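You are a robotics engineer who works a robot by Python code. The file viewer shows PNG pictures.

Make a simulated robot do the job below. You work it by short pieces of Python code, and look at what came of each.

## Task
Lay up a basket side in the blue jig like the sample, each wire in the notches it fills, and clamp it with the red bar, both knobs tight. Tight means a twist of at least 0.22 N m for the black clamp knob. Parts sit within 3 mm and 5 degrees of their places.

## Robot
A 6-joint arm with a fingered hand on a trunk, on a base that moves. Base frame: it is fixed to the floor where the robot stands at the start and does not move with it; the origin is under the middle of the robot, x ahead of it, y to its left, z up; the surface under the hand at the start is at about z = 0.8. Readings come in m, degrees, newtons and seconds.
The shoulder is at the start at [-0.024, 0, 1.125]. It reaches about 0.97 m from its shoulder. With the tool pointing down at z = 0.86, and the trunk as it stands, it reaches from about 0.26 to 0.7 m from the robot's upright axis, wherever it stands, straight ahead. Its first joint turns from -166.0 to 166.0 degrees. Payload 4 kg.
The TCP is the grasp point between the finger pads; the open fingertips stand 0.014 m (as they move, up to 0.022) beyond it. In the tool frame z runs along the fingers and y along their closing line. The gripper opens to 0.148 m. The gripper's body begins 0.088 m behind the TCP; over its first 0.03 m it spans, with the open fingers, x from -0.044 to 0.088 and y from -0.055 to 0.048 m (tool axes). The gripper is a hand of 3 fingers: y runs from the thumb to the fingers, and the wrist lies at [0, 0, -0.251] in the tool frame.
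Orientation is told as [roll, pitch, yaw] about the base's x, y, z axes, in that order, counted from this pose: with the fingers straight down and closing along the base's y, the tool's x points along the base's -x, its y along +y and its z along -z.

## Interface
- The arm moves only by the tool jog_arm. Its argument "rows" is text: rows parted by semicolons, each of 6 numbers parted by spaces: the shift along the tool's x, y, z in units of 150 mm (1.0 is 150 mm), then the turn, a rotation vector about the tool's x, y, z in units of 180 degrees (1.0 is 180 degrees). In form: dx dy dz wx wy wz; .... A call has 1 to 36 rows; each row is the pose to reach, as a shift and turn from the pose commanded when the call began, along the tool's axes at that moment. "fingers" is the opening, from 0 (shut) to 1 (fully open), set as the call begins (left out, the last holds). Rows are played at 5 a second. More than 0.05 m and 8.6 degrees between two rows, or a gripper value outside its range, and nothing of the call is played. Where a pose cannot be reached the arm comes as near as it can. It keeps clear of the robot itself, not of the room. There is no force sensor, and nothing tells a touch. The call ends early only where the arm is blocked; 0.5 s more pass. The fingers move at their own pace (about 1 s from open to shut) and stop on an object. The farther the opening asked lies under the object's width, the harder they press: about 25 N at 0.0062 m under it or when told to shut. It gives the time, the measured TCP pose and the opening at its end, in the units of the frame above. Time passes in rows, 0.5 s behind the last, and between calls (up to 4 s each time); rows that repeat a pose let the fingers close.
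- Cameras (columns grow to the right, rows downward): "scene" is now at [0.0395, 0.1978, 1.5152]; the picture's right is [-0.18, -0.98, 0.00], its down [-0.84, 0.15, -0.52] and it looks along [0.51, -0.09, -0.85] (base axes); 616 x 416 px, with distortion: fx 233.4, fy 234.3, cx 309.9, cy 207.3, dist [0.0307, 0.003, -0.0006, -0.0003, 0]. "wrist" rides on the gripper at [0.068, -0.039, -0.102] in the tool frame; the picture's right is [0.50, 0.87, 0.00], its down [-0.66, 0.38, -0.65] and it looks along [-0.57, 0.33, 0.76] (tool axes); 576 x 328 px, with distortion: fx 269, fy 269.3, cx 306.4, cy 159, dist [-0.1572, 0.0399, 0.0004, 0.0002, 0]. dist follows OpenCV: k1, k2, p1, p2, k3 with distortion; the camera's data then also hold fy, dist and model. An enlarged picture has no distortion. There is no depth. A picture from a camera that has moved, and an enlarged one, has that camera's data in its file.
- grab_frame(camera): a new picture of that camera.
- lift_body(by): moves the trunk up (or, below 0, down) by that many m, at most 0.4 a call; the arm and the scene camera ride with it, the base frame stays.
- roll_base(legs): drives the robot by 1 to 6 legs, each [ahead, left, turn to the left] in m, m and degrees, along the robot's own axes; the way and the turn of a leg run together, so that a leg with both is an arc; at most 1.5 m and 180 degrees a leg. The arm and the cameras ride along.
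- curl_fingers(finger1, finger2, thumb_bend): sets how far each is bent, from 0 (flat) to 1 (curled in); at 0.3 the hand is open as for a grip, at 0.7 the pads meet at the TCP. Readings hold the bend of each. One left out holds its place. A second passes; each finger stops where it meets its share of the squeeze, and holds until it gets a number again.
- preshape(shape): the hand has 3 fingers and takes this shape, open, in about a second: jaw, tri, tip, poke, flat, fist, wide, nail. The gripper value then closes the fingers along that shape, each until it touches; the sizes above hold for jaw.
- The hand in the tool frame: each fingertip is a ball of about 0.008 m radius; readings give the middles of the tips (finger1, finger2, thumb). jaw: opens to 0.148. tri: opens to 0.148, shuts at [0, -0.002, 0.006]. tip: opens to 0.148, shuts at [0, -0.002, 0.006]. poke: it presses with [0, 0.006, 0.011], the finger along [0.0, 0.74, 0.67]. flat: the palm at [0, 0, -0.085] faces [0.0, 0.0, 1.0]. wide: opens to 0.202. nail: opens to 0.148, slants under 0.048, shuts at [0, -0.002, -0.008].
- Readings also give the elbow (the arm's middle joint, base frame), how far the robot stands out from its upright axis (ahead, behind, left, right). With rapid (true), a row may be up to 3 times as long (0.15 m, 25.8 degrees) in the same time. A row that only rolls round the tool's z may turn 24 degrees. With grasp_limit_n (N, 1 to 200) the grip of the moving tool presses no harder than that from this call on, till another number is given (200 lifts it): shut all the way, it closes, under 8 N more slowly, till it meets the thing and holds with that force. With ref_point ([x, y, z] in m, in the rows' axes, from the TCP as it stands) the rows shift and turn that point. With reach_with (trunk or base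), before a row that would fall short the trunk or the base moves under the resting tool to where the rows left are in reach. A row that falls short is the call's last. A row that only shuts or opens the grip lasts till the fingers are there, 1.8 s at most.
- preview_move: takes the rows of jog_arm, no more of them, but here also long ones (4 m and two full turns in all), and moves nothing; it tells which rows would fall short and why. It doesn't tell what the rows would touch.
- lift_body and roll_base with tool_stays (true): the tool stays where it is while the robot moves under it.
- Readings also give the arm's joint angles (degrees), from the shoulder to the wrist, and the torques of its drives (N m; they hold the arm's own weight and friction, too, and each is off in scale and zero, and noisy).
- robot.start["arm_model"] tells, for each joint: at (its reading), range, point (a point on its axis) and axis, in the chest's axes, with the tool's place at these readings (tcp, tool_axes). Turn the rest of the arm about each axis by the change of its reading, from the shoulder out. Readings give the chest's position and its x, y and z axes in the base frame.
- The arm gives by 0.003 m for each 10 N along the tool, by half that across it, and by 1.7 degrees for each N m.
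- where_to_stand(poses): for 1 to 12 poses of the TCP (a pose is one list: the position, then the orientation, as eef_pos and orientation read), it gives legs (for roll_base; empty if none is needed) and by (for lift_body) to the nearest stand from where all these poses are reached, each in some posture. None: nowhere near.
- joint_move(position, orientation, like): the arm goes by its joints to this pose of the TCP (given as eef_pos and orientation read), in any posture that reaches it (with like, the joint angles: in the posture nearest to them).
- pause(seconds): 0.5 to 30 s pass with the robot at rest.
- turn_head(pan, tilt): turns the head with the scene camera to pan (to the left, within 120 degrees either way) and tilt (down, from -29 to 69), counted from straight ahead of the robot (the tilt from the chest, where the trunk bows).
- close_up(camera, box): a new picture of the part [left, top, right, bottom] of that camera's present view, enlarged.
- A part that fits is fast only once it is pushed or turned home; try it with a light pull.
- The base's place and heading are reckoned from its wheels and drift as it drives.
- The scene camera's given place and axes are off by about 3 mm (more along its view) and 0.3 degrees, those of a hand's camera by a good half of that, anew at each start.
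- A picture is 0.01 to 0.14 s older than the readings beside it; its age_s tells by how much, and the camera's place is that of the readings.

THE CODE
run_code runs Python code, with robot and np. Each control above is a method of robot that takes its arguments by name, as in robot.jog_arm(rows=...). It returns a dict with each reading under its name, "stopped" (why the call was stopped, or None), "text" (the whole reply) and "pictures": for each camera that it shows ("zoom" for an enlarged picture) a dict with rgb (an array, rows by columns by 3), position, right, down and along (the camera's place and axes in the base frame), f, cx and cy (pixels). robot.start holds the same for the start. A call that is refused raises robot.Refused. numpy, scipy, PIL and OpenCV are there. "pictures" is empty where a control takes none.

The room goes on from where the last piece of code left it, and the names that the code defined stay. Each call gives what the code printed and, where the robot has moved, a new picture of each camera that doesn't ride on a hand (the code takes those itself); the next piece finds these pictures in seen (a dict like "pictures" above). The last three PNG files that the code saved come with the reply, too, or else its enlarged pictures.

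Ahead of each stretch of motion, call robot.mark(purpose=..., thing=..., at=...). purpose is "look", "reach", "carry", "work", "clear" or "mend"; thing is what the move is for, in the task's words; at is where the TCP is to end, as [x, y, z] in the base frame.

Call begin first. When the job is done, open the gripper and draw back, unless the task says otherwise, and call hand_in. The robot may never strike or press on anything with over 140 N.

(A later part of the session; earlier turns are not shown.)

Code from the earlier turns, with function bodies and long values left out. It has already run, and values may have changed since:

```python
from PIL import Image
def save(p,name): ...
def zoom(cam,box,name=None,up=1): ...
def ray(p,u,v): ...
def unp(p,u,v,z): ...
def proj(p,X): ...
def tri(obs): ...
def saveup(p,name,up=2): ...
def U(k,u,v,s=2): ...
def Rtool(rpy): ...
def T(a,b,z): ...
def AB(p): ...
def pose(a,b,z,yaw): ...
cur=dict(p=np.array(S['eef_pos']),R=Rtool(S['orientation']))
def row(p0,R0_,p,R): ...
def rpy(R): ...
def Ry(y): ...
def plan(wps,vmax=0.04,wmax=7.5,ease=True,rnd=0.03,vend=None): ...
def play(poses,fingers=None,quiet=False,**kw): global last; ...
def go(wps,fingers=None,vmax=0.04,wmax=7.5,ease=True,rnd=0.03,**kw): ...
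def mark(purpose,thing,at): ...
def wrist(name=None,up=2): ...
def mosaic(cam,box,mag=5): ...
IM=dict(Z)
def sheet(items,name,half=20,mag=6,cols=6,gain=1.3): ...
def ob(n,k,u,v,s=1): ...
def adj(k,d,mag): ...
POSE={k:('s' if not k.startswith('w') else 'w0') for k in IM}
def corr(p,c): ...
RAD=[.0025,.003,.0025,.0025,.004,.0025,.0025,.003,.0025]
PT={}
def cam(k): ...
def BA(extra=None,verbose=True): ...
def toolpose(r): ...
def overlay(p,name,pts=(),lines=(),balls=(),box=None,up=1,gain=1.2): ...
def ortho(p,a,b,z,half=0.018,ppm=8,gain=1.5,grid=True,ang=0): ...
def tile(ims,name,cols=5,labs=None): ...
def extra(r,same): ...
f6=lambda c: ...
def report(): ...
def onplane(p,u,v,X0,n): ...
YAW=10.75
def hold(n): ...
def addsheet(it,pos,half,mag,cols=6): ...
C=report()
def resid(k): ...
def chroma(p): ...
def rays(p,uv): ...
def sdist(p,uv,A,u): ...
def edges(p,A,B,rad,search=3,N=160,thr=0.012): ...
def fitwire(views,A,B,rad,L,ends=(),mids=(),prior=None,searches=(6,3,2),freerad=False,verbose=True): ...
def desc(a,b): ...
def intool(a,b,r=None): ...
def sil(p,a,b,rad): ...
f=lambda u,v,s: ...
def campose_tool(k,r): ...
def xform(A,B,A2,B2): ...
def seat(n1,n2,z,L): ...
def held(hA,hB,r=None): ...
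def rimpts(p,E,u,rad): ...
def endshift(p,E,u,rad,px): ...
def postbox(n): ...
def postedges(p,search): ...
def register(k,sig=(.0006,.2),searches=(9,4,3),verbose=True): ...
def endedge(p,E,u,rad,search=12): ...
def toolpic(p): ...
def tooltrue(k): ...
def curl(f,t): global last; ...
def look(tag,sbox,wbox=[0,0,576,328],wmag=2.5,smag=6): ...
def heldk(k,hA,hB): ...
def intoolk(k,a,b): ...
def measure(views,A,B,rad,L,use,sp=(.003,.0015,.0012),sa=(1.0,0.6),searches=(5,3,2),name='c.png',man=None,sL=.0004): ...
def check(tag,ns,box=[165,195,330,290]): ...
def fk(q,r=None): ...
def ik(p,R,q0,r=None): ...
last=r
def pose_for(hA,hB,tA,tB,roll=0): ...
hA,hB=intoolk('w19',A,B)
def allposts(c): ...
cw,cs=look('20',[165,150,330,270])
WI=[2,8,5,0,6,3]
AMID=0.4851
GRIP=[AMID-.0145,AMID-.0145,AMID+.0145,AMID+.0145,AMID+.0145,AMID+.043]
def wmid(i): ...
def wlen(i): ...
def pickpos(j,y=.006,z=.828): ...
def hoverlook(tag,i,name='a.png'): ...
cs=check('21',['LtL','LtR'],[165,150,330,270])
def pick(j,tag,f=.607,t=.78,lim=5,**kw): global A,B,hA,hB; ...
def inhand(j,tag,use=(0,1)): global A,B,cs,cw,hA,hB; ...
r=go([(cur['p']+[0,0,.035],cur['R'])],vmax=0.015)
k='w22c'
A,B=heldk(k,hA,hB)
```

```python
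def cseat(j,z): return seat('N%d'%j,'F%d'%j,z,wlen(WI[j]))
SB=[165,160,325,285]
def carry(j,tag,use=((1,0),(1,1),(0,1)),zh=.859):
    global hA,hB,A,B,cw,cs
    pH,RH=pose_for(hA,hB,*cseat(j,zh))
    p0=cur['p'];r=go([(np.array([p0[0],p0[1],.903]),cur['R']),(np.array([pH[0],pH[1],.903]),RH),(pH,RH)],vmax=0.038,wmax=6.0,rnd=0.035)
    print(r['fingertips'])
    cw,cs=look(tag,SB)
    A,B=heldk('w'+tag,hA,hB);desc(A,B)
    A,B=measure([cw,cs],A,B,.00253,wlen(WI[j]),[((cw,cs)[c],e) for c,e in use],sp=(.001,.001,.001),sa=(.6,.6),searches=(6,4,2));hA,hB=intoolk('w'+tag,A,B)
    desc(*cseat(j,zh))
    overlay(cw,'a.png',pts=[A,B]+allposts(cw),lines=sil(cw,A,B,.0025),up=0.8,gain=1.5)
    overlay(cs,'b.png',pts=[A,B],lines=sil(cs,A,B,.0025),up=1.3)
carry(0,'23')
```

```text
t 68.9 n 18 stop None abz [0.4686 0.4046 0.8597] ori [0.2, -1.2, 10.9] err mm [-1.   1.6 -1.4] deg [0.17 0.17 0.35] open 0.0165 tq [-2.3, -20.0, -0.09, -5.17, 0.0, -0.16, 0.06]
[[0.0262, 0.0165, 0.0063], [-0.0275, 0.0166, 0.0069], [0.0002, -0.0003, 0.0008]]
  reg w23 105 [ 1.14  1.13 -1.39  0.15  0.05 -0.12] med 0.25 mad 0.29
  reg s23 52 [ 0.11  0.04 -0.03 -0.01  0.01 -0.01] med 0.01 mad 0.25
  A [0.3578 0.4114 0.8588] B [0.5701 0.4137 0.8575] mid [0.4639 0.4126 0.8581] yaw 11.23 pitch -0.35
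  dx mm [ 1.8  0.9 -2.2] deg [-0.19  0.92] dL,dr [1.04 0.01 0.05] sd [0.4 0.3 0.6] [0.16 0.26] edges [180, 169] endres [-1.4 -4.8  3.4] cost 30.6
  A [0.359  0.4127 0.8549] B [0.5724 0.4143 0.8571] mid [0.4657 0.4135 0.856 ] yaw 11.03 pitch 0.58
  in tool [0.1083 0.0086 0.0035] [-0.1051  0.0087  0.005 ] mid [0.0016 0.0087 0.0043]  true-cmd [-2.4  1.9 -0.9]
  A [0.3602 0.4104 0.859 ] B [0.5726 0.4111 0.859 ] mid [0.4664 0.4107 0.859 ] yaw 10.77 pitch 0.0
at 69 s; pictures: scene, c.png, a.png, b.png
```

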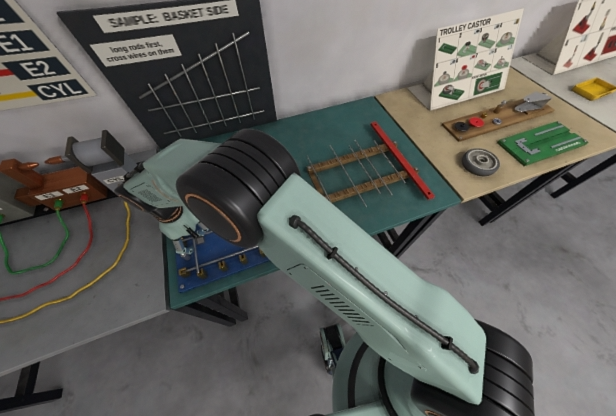

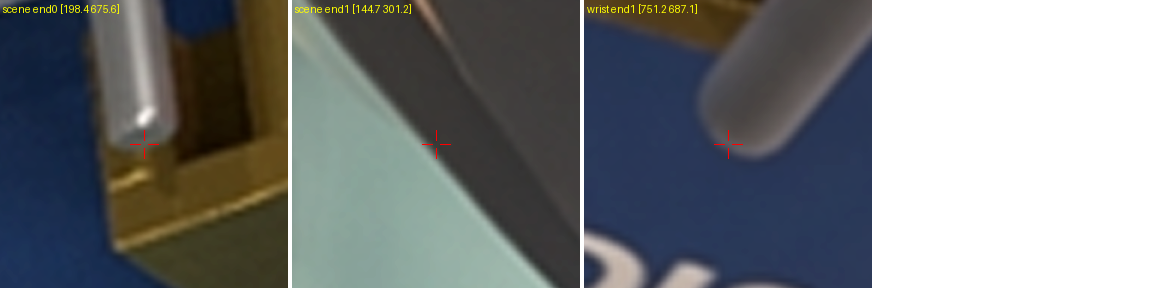

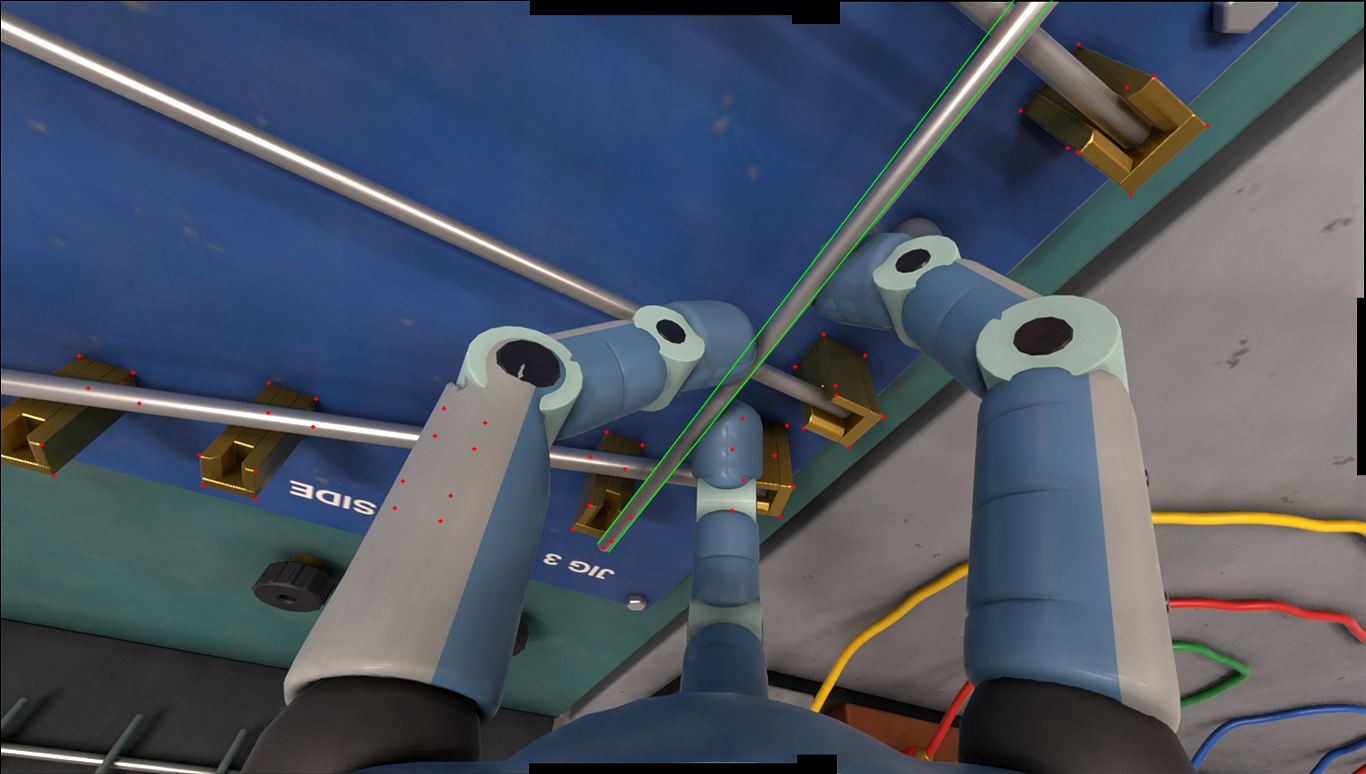

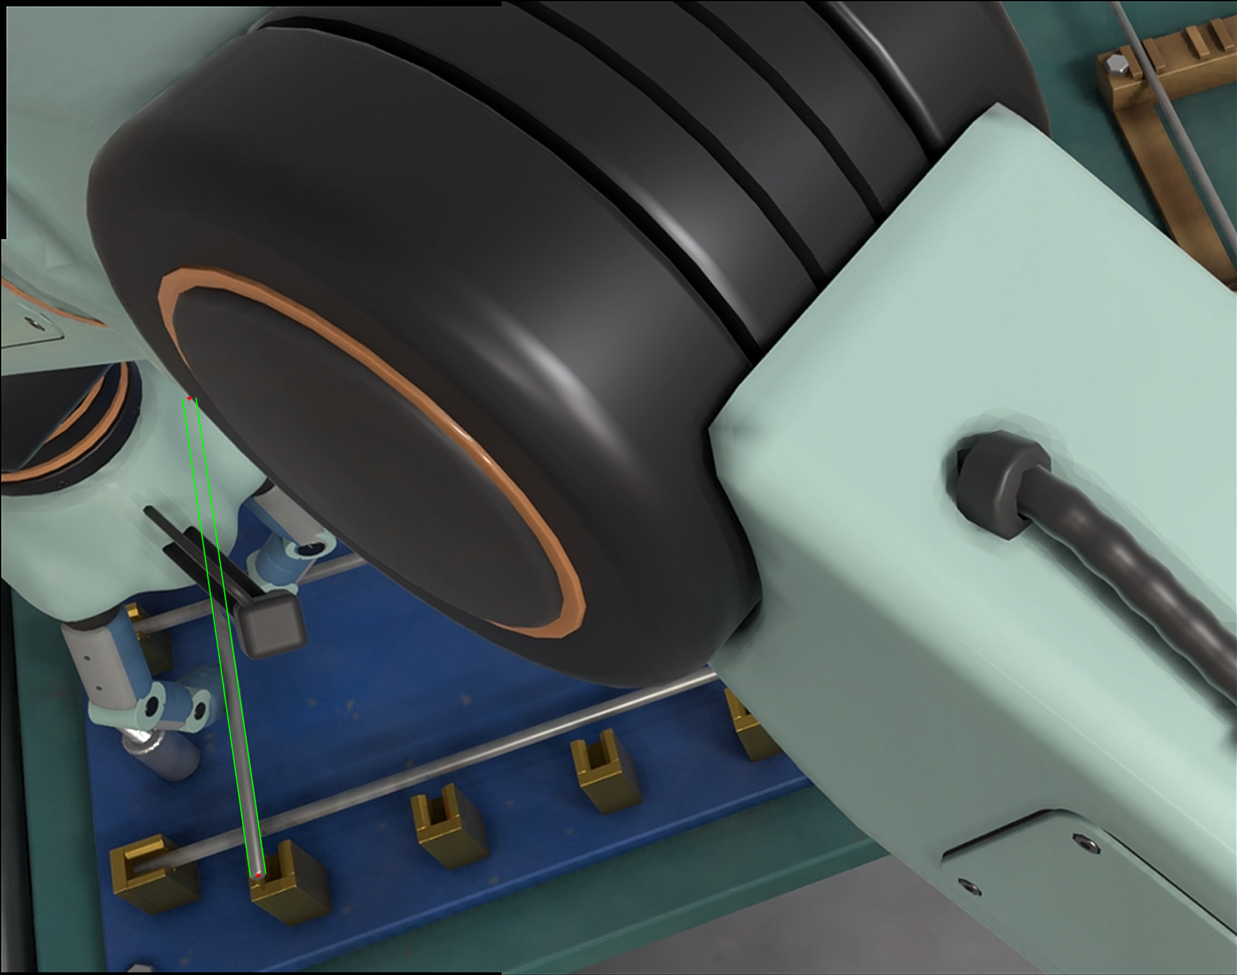

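```python
hA,hB=np.array([0.1095,0.0074,-0.0004]),np.array([-0.1028,0.0082,0.0045])
A,B=heldk('w23',hA,hB)
A,B=measure([cw,cs],A,B,.00253,wlen(2),[(cs,0),(cw,1)],sp=(.0007,.0007,.0007),sa=(.4,.4),searches=(6,4,2));hA,hB=intoolk('w23',A,B)
desc(*cseat(0,.859))
for k in ['w13','w14','w19','w20','w23']: print(k,AB(tooltrue(k)[0]))
```

```text
dx mm [-0.5  0.   0. ] deg [-0.05  0.04] dL,dr [0.08 0.01 0.04] sd [0.4 0.2 0.5] [0.15 0.22] edges [225, 166] endres [-0.3  0. ] cost 3.4
  A [0.3572 0.4116 0.8587] B [0.5696 0.4137 0.8576] mid [0.4634 0.4126 0.8582] yaw 11.18 pitch -0.29
  in tool [ 0.1101  0.0075 -0.0004] [-0.1023  0.0082  0.0044] mid [0.0039 0.0078 0.002 ]  true-cmd [-2.4  1.9 -0.9]
  A [0.3602 0.4104 0.859 ] B [0.5726 0.4111 0.859 ] mid [0.4664 0.4107 0.859 ] yaw 10.77 pitch 0.0
w13 [0.3805 0.2593 0.8552]
w14 [0.3826 0.2608 0.8418]
w19 [0.6006 0.2612 0.8584]
w20 [0.603  0.2591 0.8388]
w23 [0.4673 0.4048 0.8603]
at 69 s; pictures: c.png
```

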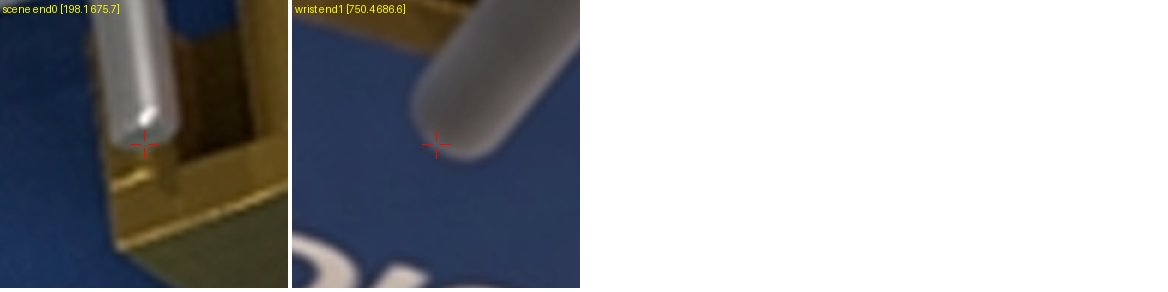

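```python
def step(j,tag,z,off=(0,0,0),use=((1,0),(0,1)),vmax=.004,via=None):
    global hA,hB,A,B,cw,cs
    tA,tB=cseat(j,z);o=T(*off);w=[xform(A,B,tA+o,tB+o)]
    if via: a_,b_=cseat(j,via);w=[xform(A,B,a_+o,b_+o)]+w
    r=go(w,vmax=vmax,rnd=0.002);print(r['fingertips'])
    cw,cs=look(tag,SB)
    A,B=heldk('w'+tag,hA,hB)
    A,B=measure([cw,cs],A,B,.00253,wlen(WI[j]),[((cw,cs)[c],e) for c,e in use],sp=(.0007,.0007,.0007),sa=(.4,.4),searches=(6,4,2),name=None);hA,hB=intoolk('w'+tag,A,B)
    print('  off target: near',np.round(AB(A-tA)*1e3,1),'far',np.round(AB(B-tB)*1e3,1))
    sheet([(n,c,*proj(c,C[n])[0]) for n,c in [('N%d'%j,cs),('F%d'%j,cs),('F%d'%j,cw)]],'c.png',half=36,mag=6,cols=4,gain=1.6)
step(0,'24',.8535,off=(-.0007,.0005,0))
```

```text
t 69.9 n 4 stop None abz [0.4724 0.4031 0.8582] ori [-0.1, -1.6, 10.4] err mm [0.6 1.6 1.7] deg [-0.11  0.01  0.25] open 0.0165 tq [-2.67, -19.36, 0.01, -5.56, 0.0, -0.12, 0.07]
[[0.0262, 0.0165, 0.0063], [-0.0275, 0.0166, 0.0069], [0.0002, -0.0003, 0.0008]]
  reg w24 89 [ 2.53 -0.51 -0.84  0.03 -0.18 -0.22] med 0.19 mad 0.26
  reg s24 53 [ 0.14  0.02 -0.02 -0.    0.02 -0.  ] med 0.02 mad 0.23
  dx mm [ 0.3 -0.3  0.1] deg [ 0.21 -0.12] dL,dr [-0.07  0.02  0.04] sd [0.4 0.2 0.5] [0.14 0.22] edges [172, 172] endres [0.2 0.1] cost 3.5
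  A [0.3614 0.4114 0.8542] B [0.5737 0.4119 0.855 ] mid [0.4676 0.4116 0.8546] yaw 10.76 pitch 0.2
  in tool [ 0.1097  0.0068 -0.0007] [-0.1025  0.0083  0.0045] mid [0.0036 0.0076 0.0019]  true-cmd [-0.8  2.6  0.1]
  off target: near [1.2 0.9 0.7] far [1.1 0.9 1.5]
at 70 s; pictures: scene, c.png
```

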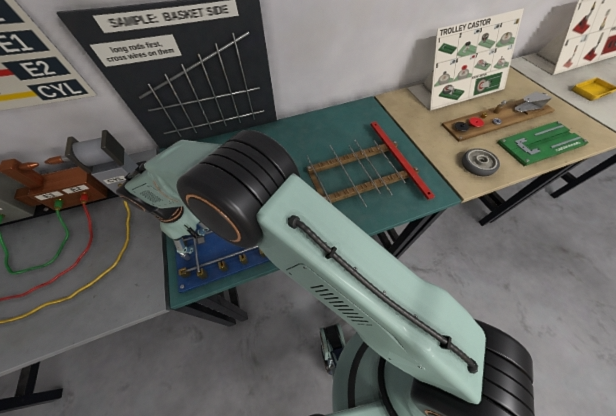

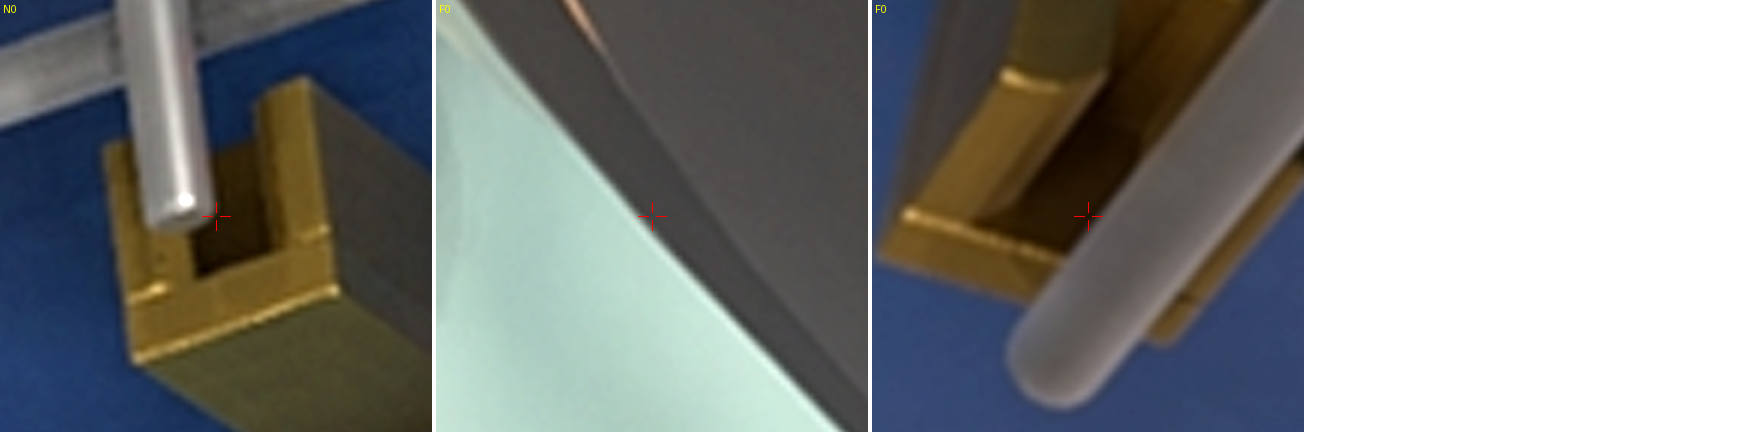

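```python
step(0,'25',.8442,via=.852,vmax=.003)
```

```text
t 71.4 n 6 stop None abz [0.4698 0.401  0.8453] ori [-0.1, -1.6, 10.4] err mm [-0.9  0.4 -0.8] deg [-0.07 -0.18  0.23] open 0.0165 tq [-1.77, -19.59, 0.16, -4.86, -0.4, 0.09, 0.07]
[[0.0265, 0.0168, 0.0057], [-0.0275, 0.018, 0.0068], [0.0002, 0.0009, -0.0009]]
  reg w25 104 [ 1.32  0.38  0.14  0.21 -0.01 -0.18] med 0.24 mad 0.26
  reg s25 51 [ 0.14  0.03 -0.01 -0.    0.01 -0.01] med -0.01 mad 0.2
  dx mm [0.8 0.7 0.7] deg [-0.06 -0.5 ] dL,dr [-0.18  0.01  0.04] sd [0.4 0.2 0.5] [0.15 0.22] edges [215, 172] endres [0.5 0.2] cost 5.0
  A [0.3601 0.4098 0.8454] B [0.5723 0.4107 0.8437] mid [0.4662 0.4102 0.8445] yaw 10.85 pitch -0.45
  in tool [ 0.1088  0.0076 -0.0023] [-0.1032  0.0088  0.0048] mid [0.0028 0.0082 0.0013]  true-cmd [-1.7  1.4 -0.2]
  off target: near [-0.1 -0.6  1.2] far [-0.3 -0.4 -0.5]
at 71 s; pictures: scene, c.png
```

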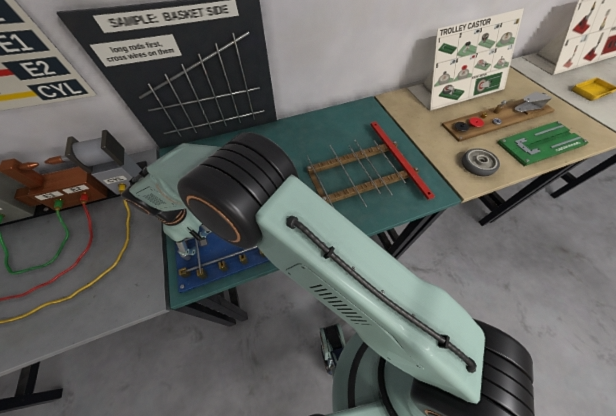

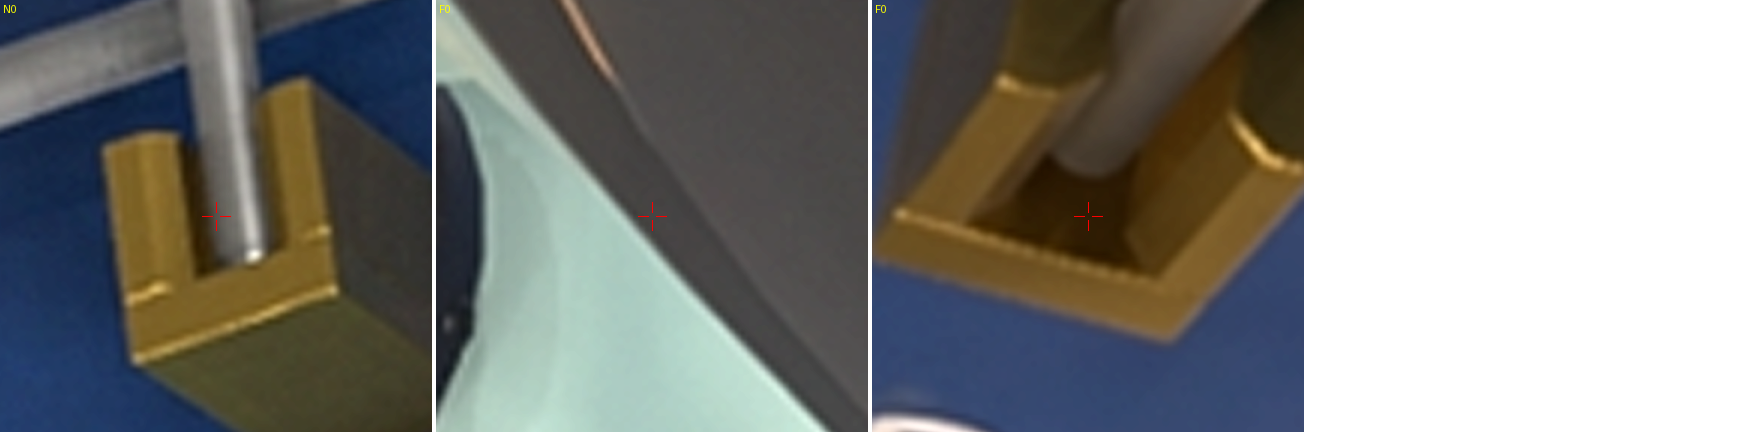

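```python
print(AB(PT['barF']),AB(PT['barN']))
c1=cam('s1');c7=cam('w7');c2=cam('rk')
ims=[]
for z in (.832,.835,.838):
    ims+=[ortho(c1,.745,-.367,z,half=.025,ppm=7),ortho(c2,.367,-.367,z,half=.025,ppm=7),ortho(c7,.53,-.367,z,half=.025,ppm=7),ortho(cam('w_rk'),.367,-.367,z,half=.025,ppm=7)]
tile(ims,'a.png',4)
```

```text
[ 0.7467 -0.3675  0.8351] [ 0.3659 -0.3687  0.8351]
at 71 s; pictures: a.png
```

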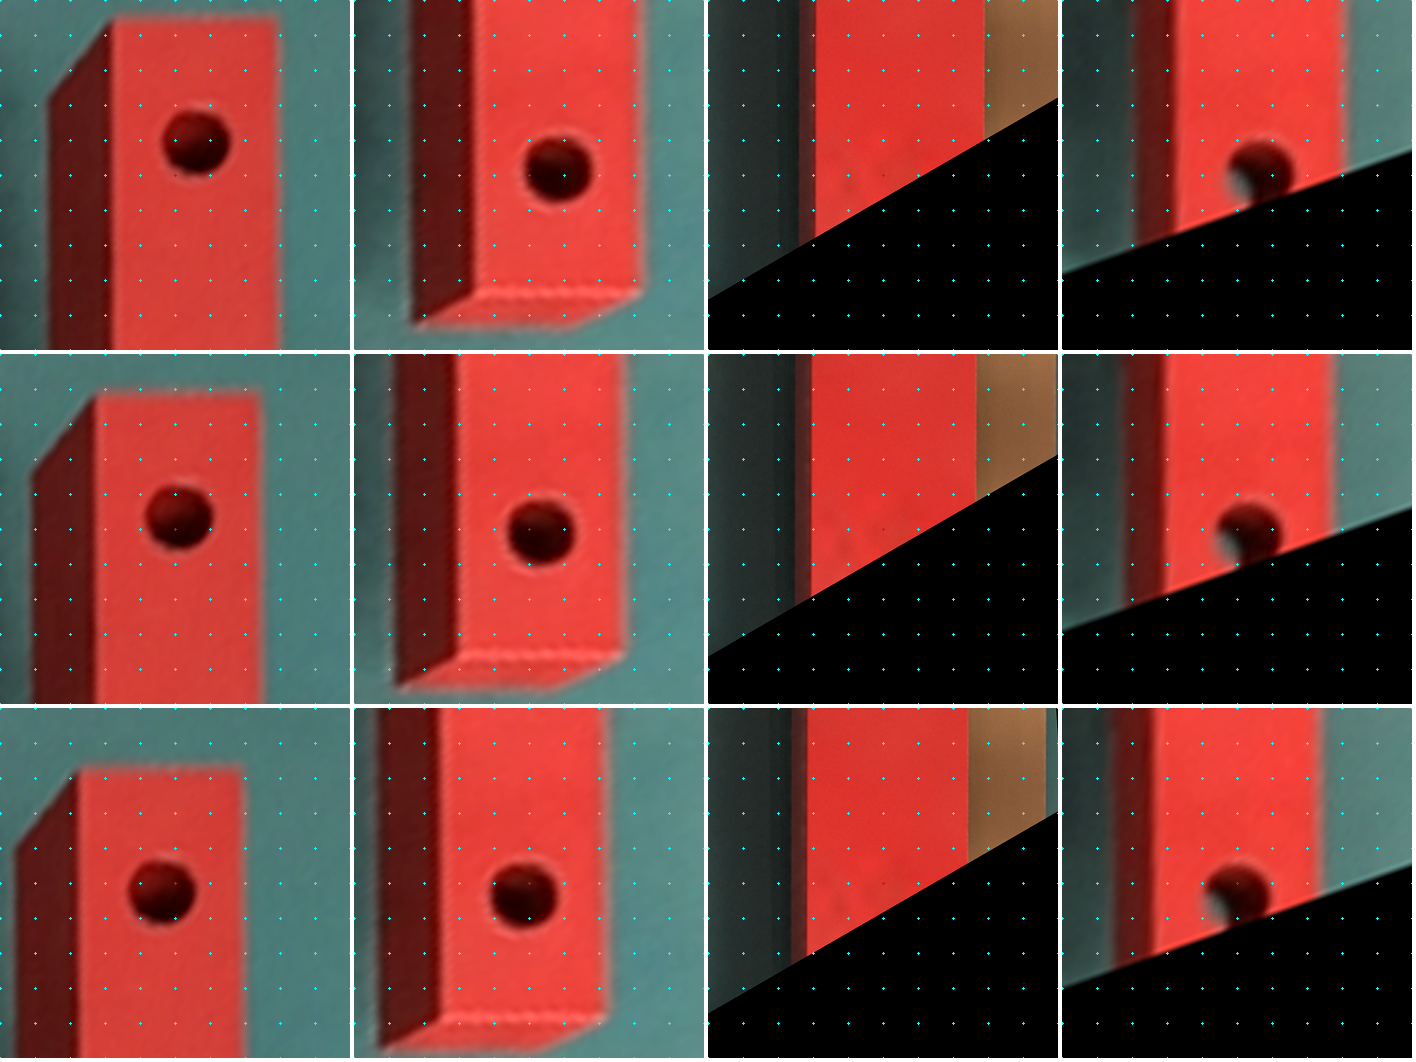

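```python
GRIP=[AMID-.0145,AMID-.013,AMID+.013,AMID+.013,AMID+.0135,AMID+.043]
def release_and_next(j,tag,f=.535,t=.69,y=.0055):
    mark('clear','cross wire %d'%(j+1),cur['p']+[0,0,.05])
    r=curl(f,t)
    tp=np.array(r['fingertips']);gap=min(tp[0,1],tp[1,1])-tp[2,1]
    if gap<0.0225: print('gap small',gap);play(hold(1))
    pk=pickpos(j+1,y=y);mark('reach','cross wire %d'%(j+2),pk)
    p0=cur['p'].copy()
    r=go([(np.array([p0[0],p0[1],.903]),cur['R']),(np.array([pk[0],pk[1],.90]),Ry(YAW)),(np.array([pk[0],pk[1],.855]),Ry(YAW))],vmax=0.04,wmax=7.5,rnd=0.035)
    print(r['fingertips'])
    hoverlook(tag,WI[j+1])
    return check(tag,['N%d'%j,'F%d'%j],SB)
cs=release_and_next(0,'26',t=.70,y=.005)
```

```text
curl t 72.6 [[0.0331, 0.0208, 0.0051], [-0.0323, 0.0195, 0.0076], [0.0001, -0.0093, 0.0069]] [0.53, 0.53, 0.7] 0.0304 None
t 77.7 n 23 stop None abz [ 0.5529 -0.3265  0.8564] ori [0.1, 0.1, 11.2] err mm [1.6 1.  1.4] deg [0.08 0.12 0.45] open 0.0294 tq [0.39, -20.73, 0.27, -5.82, -0.08, -0.14, 0.09]
[[0.0335, 0.0197, 0.0062], [-0.0339, 0.0193, 0.0067], [0.0003, -0.0077, 0.0064]]
pic [ 0.5516 -0.3292  0.8562]
at 78 s; pictures: scene, a.png, c.png
```

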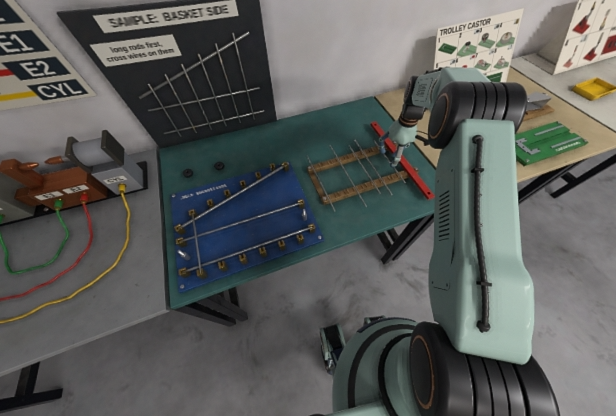

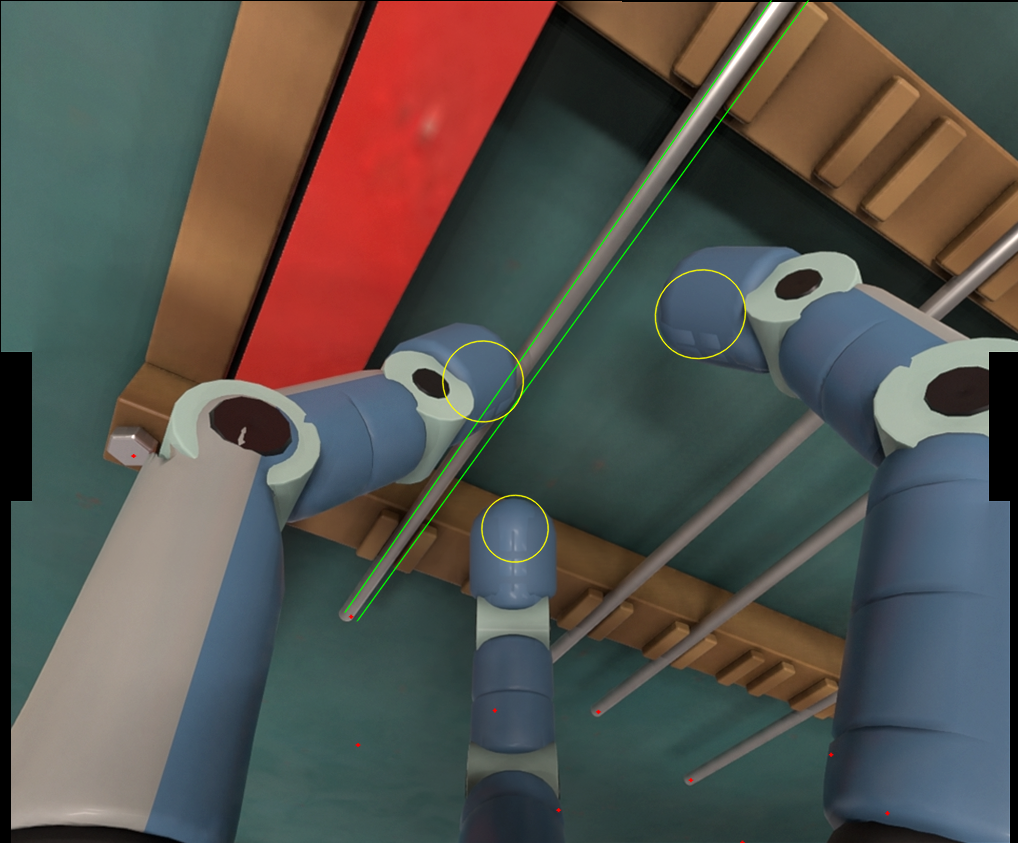

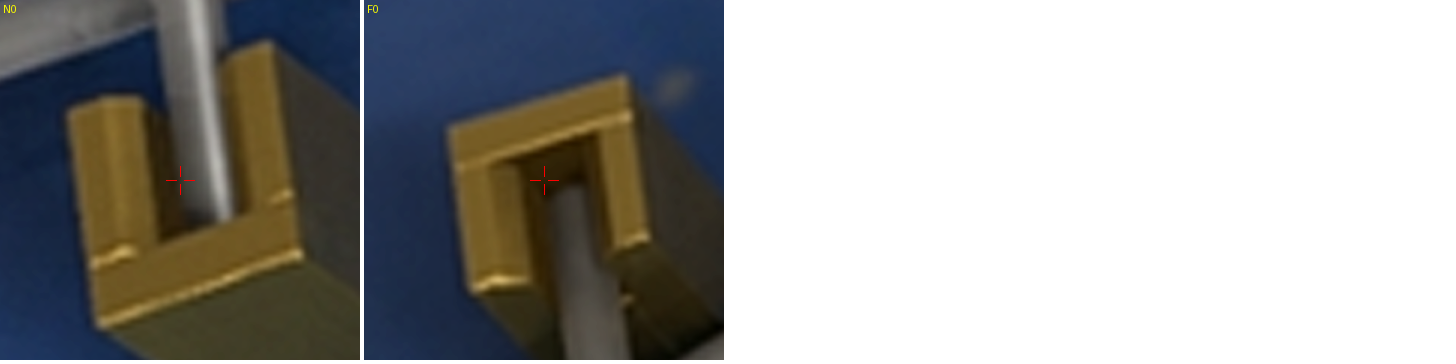

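```python
pick(1,'27',f=.612,t=.775,y=.005,z=.827)
inhand(1,'27',use=(0,))
```

```text
t 79.0 n 5 stop None abz [ 0.5528 -0.327   0.8276] ori [0.1, 0.1, 11.2] err mm [1.6 0.5 0.6] deg [0.08 0.12 0.45] open 0.0294 tq [0.55, -21.29, 0.07, -5.71, -0.03, -0.23, 0.07]
curl t 80.3 [[0.0277, 0.0171, 0.006], [-0.027, 0.0158, 0.006], [-0.0006, -0.0013, 0.0019]] [0.56, 0.57, 0.74] 0.0185 None
pic [ 0.5526 -0.3282  0.8273] read [ 0.5526 -0.329   0.8283] cmd [ 0.5512 -0.3275  0.827 ]
[0.1124 0.0057 0.001 ] [-0.1196  0.0058  0.001 ]
t 81.9 n 5 stop None abz [ 0.5529 -0.3266  0.8528] ori [0.1, 0.1, 11.1] err mm [1.6 0.9 0.8] deg [0.08 0.12 0.35] open 0.0149 tq [0.56, -20.77, 0.07, -5.96, -0.01, -0.17, 0.08]
[[0.0248, 0.0166, 0.0058], [-0.0248, 0.0148, 0.0072], [0.0001, -0.0002, 0.0012]] [0.58, 0.58, 0.74]
  dx mm [-0.3  1.3  1.4] deg [-0.26 -0.4 ] dL,dr [0.08 0.01 0.04] sd [0.4 0.1 0.3] [0.13 0.16] edges [234, 229] endres [-0.2 -0.3] cost 3.1
  A [ 0.4389 -0.3202  0.8525] B [ 0.671  -0.3192  0.851 ] mid [ 0.555  -0.3197  0.8518] yaw 10.84 pitch -0.37
  in tool [ 0.1127  0.0076 -0.0012] [-0.1194  0.0065  0.0004] mid [-0.0034  0.0071 -0.0004]  true-cmd [ 0.4  0.7 -0.6]
at 82 s; pictures: scene, a.png, c.png, b.png
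```

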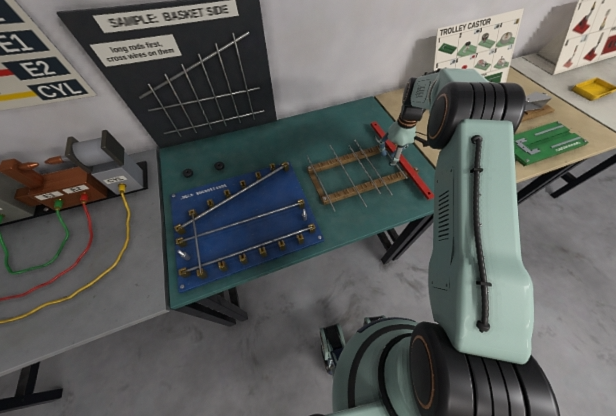

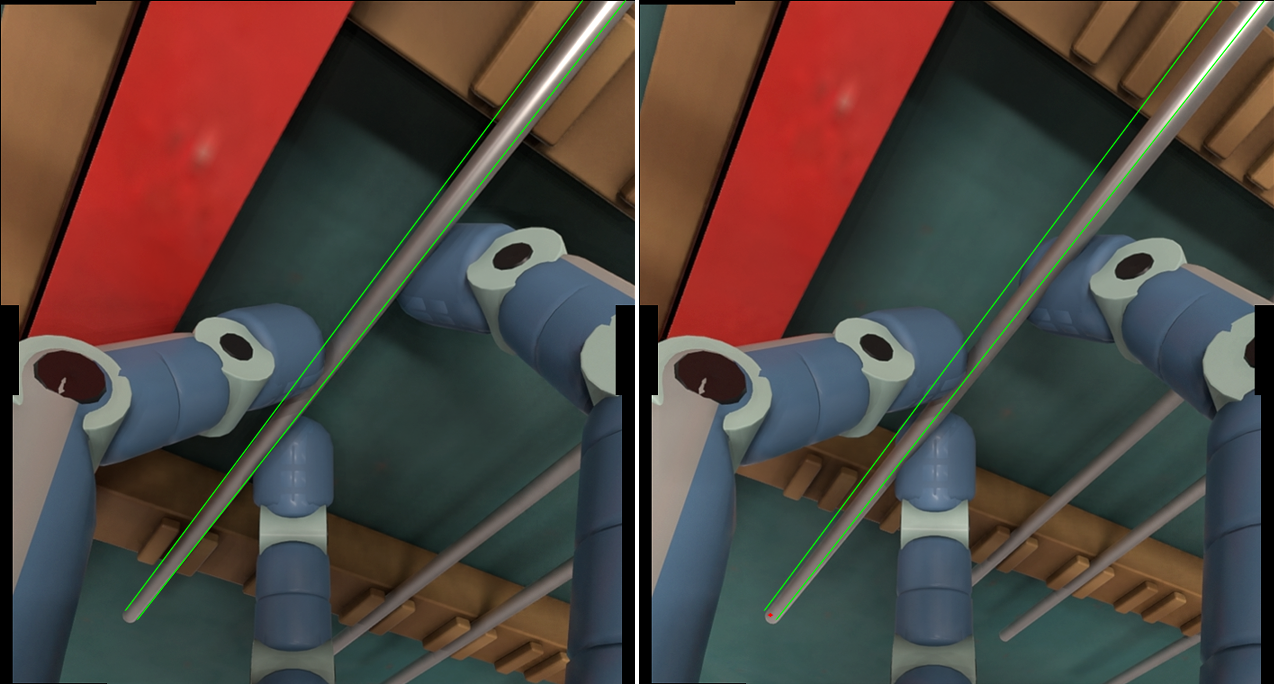

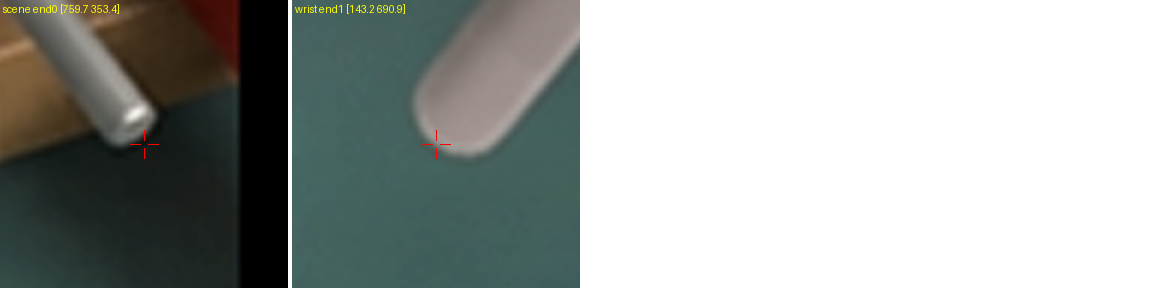

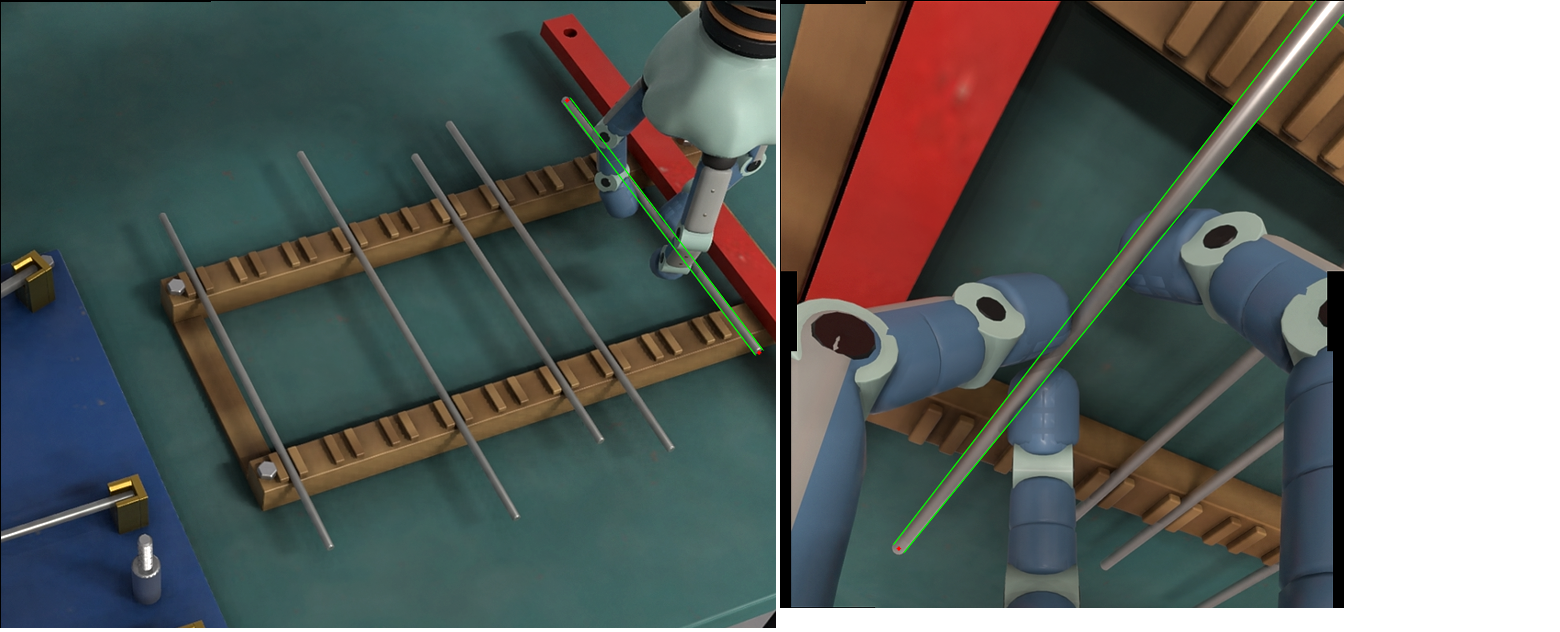

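```python
def carry(j,tag,use=((1,0),(0,1)),zh=.857,bias=(0,0,0)):
    global hA,hB,A,B,cw,cs
    pH,RH=pose_for(hA,hB,*cseat(j,zh));pH=pH+T(*bias)
    p0=cur['p'];r=go([(np.array([p0[0],p0[1],.903]),cur['R']),(np.array([pH[0],pH[1],.903]),RH),(pH+[0,0,.012],RH),(pH,RH)],vmax=0.038,wmax=6.0,rnd=0.035)
    print(r['fingertips'])
    cw,cs=look(tag,SB)
    A,B=heldk('w'+tag,hA,hB);desc(A,B)
    A,B=measure([cw,cs],A,B,.00253,wlen(WI[j]),[((cw,cs)[c],e) for c,e in use],sp=(.0008,.0008,.0008),sa=(.5,.5),searches=(6,4,2));hA,hB=intoolk('w'+tag,A,B)
    tA,tB=cseat(j,zh);print('  off target: near',np.round(AB(A-tA)*1e3,1),'far',np.round(AB(B-tB)*1e3,1))
    tile([Image.fromarray(overlay(cs,None,pts=[A,B],lines=sil(cs,A,B,.0025),up=.85)),Image.fromarray(overlay(cw,None,pts=[A,B]+allposts(cw),lines=sil(cw,A,B,.0025),box=[450,0,1400,900],up=0.7,gain=1.5))],'b.png',2)
carry(1,'28')
```

```text
t 86.9 n 23 stop None abz [0.472  0.3443 0.8562] ori [0.0, -0.5, 11.0] err mm [-1.3  0.8 -0.4] deg [ 0.02 -0.09 -0.01] open 0.0148 tq [-2.59, -19.07, 0.26, -5.2, -0.03, -0.19, 0.15]
[[0.0251, 0.0144, 0.0059], [-0.0248, 0.0148, 0.0072], [0.0001, -0.0002, 0.0012]]
  reg w28 65 [ 0.58  0.24 -0.93  0.02  0.11 -0.13] med 0.44 mad 0.47
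  reg s28 93 [ 0.06  0.06  0.05 -0.01  0.01 -0.  ] med -0.01 mad 0.21
  A [0.3586 0.3509 0.8567] B [0.5907 0.3524 0.8568] mid [0.4747 0.3516 0.8568] yaw 10.95 pitch 0.03
  dx mm [1.5 0.1 0.7] deg [-0.28 -0.72] dL,dr [-0.19  0.01  0.03] sd [0.4 0.2 0.5] [0.13 0.2 ] edges [256, 180] endres [0.6 0. ] cost 5.5
  A [0.3602 0.3516 0.8589] B [0.5921 0.3519 0.8561] mid [0.4762 0.3518 0.8575] yaw 10.68 pitch -0.69
  in tool [ 0.111   0.0082 -0.0034] [-0.1208  0.0061  0.0012] mid [-0.0049  0.0072 -0.0011]  true-cmd [-1.9  1.1 -0.2]
  off target: near [-0.3  1.4  1.9] far [-0.6  1.1 -0.9]
at 87 s; pictures: scene, c.png, b.png
```

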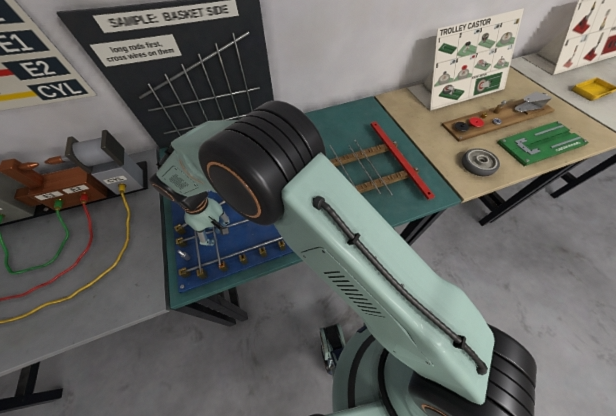

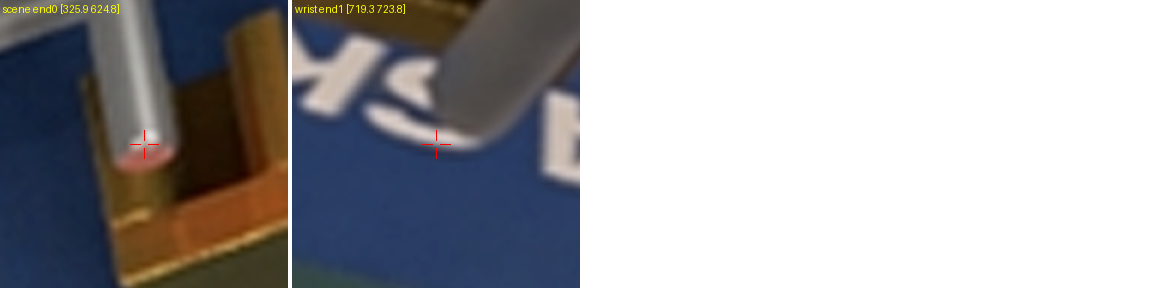

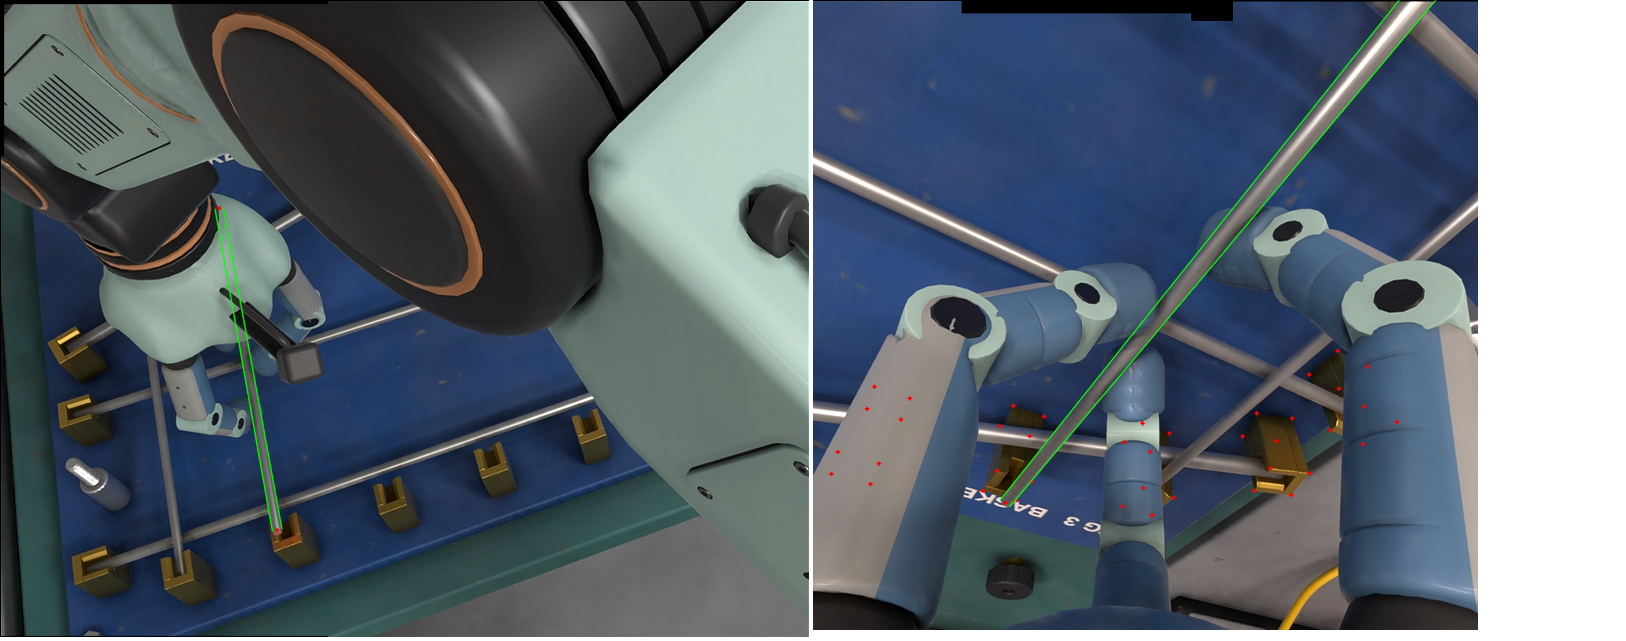

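```python
def refit(j,tag,man,h0,use=((1,0),(0,1)),zh=.857):
    global hA,hB,A,B
    A,B=heldk('w'+tag,*h0)
    A,B=measure([cw,cs],A,B,.00253,wlen(WI[j]),[((cw,cs)[c],e) for c,e in use],sp=(.0008,.0008,.0008),sa=(.5,.5),searches=(6,4,2),man=man);hA,hB=intoolk('w'+tag,A,B)
    tA,tB=cseat(j,zh);print('  off target: near',np.round(AB(A-tA)*1e3,1),'far',np.round(AB(B-tB)*1e3,1))
refit(1,'28',{0:(326.3,628.8),1:(721.3,721.2)},(np.array([0.1127,0.0076,-0.0012]),np.array([-0.1194,0.0065,0.0004])))
```

```text
dx mm [0.1 0.4 0.2] deg [-0.31 -0.55] dL,dr [-0.05  0.01  0.03] sd [0.4 0.2 0.5] [0.13 0.21] edges [255, 184] endres [0.1 0.1] cost 3.1
  A [0.3587 0.3519 0.858 ] B [0.5907 0.352  0.856 ] mid [0.4747 0.352  0.857 ] yaw 10.63 pitch -0.5
  in tool [ 0.1126  0.0086 -0.0025] [-0.1194  0.0062  0.0013] mid [-0.0034  0.0074 -0.0006]  true-cmd [-1.9  1.1 -0.2]
  off target: near [-1.9  1.7  1. ] far [-1.9  1.2 -1. ]
at 87 s; pictures: c.png
```

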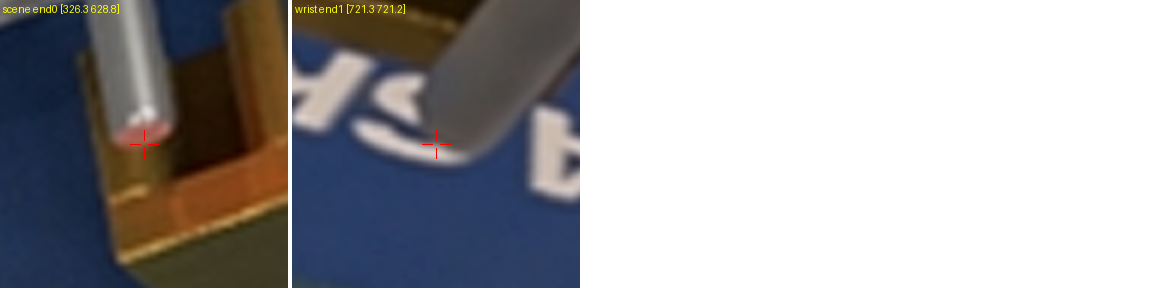

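```python
step(1,'29',.8445,via=.8535,vmax=.003,off=(-.0003,0,0),use=())
```

```text
t 88.8 n 7 stop None abz [0.4745 0.343  0.8438] ori [-0.2, -0.9, 11.1] err mm [-0.4  1.  -0.3] deg [-0.19 -0.03 -0.04] open 0.0145 tq [-2.17, -19.66, -0.27, -5.44, -0.44, -0.5, 0.16]
[[0.0251, 0.0144, 0.0059], [-0.0248, 0.0148, 0.0072], [0.0001, -0.0002, 0.0012]]
  reg w29 52 [ 0.98 -0.03  0.36  0.11  0.08 -0.16] med 0.3 mad 0.47
  reg s29 96 [ 0.1   0.04  0.01 -0.01  0.01 -0.01] med -0.01 mad 0.24
  dx mm [0.  0.1 0.4] deg [-0.01 -0.1 ] dL,dr [-0.    0.01  0.03] sd [0.7 0.3 0.6] [0.19 0.37] edges [203, 182] endres [] cost 3.1
  A [0.3615 0.3508 0.8453] B [0.5935 0.351  0.8449] mid [0.4775 0.3509 0.8451] yaw 10.64 pitch -0.08
  in tool [ 0.1126  0.0087 -0.0031] [-0.1194  0.0063  0.0011] mid [-0.0034  0.0075 -0.001 ]  true-cmd [-0.7  1.3  0. ]
  off target: near [0.9 0.6 0.8] far [0.9 0.1 0.4]
at 89 s; pictures: scene, c.png
```

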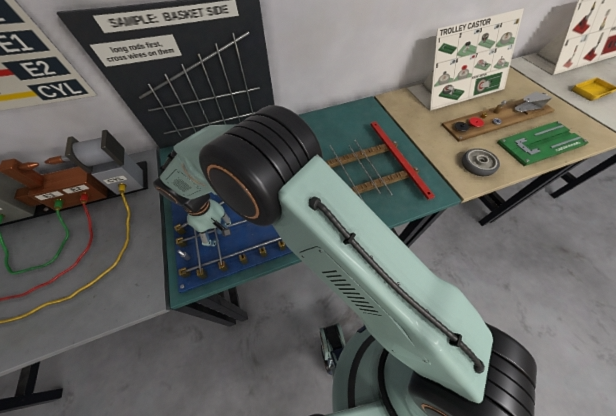

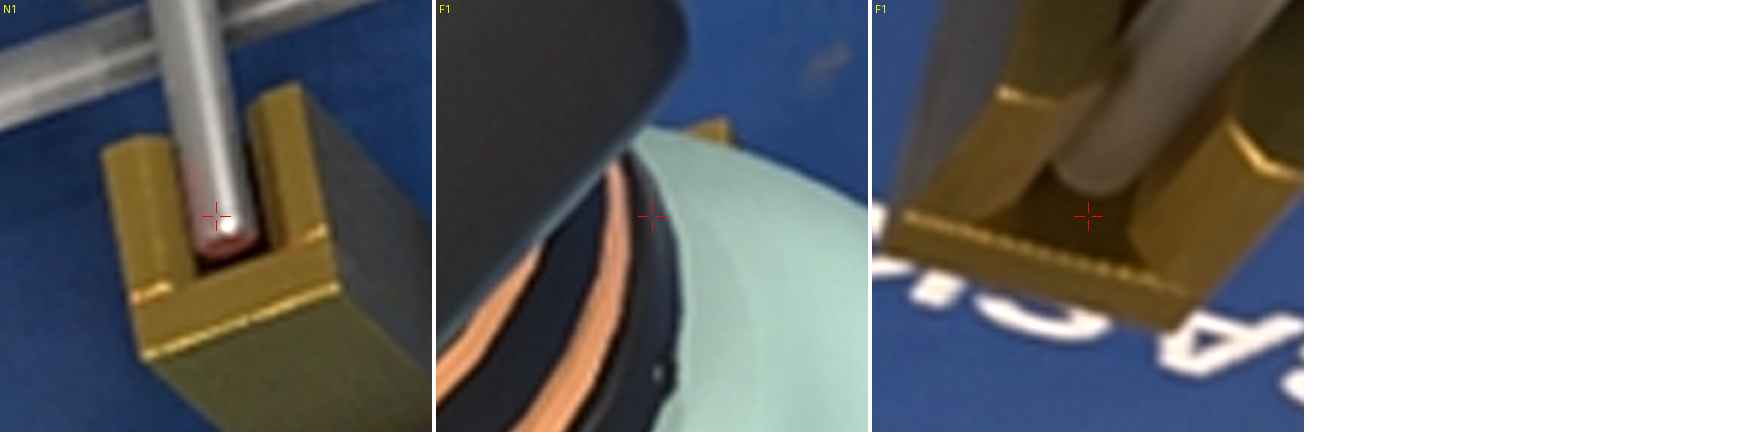

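```python
cs=release_and_next(1,'30',t=.69,y=.0055)
```

```text
curl t 90.1 [[0.0326, 0.0186, 0.0072], [-0.0319, 0.0192, 0.0076], [0.0002, -0.0104, 0.0056]] [0.54, 0.54, 0.69] 0.0284 None
t 94.4 n 19 stop None abz [ 0.567  -0.2203  0.8542] ori [0.0, 0.0, 10.9] err mm [-0.   0.2 -0.8] deg [0.   0.   0.15] open 0.0297 tq [0.44, -19.66, 0.12, -5.74, -0.19, -0.18, 0.03]
[[0.0336, 0.0205, 0.0061], [-0.034, 0.0201, 0.0061], [0.0002, -0.0104, 0.0056]]
pic [ 0.5668 -0.221   0.8533]
at 94 s; pictures: scene, a.png, c.png
```

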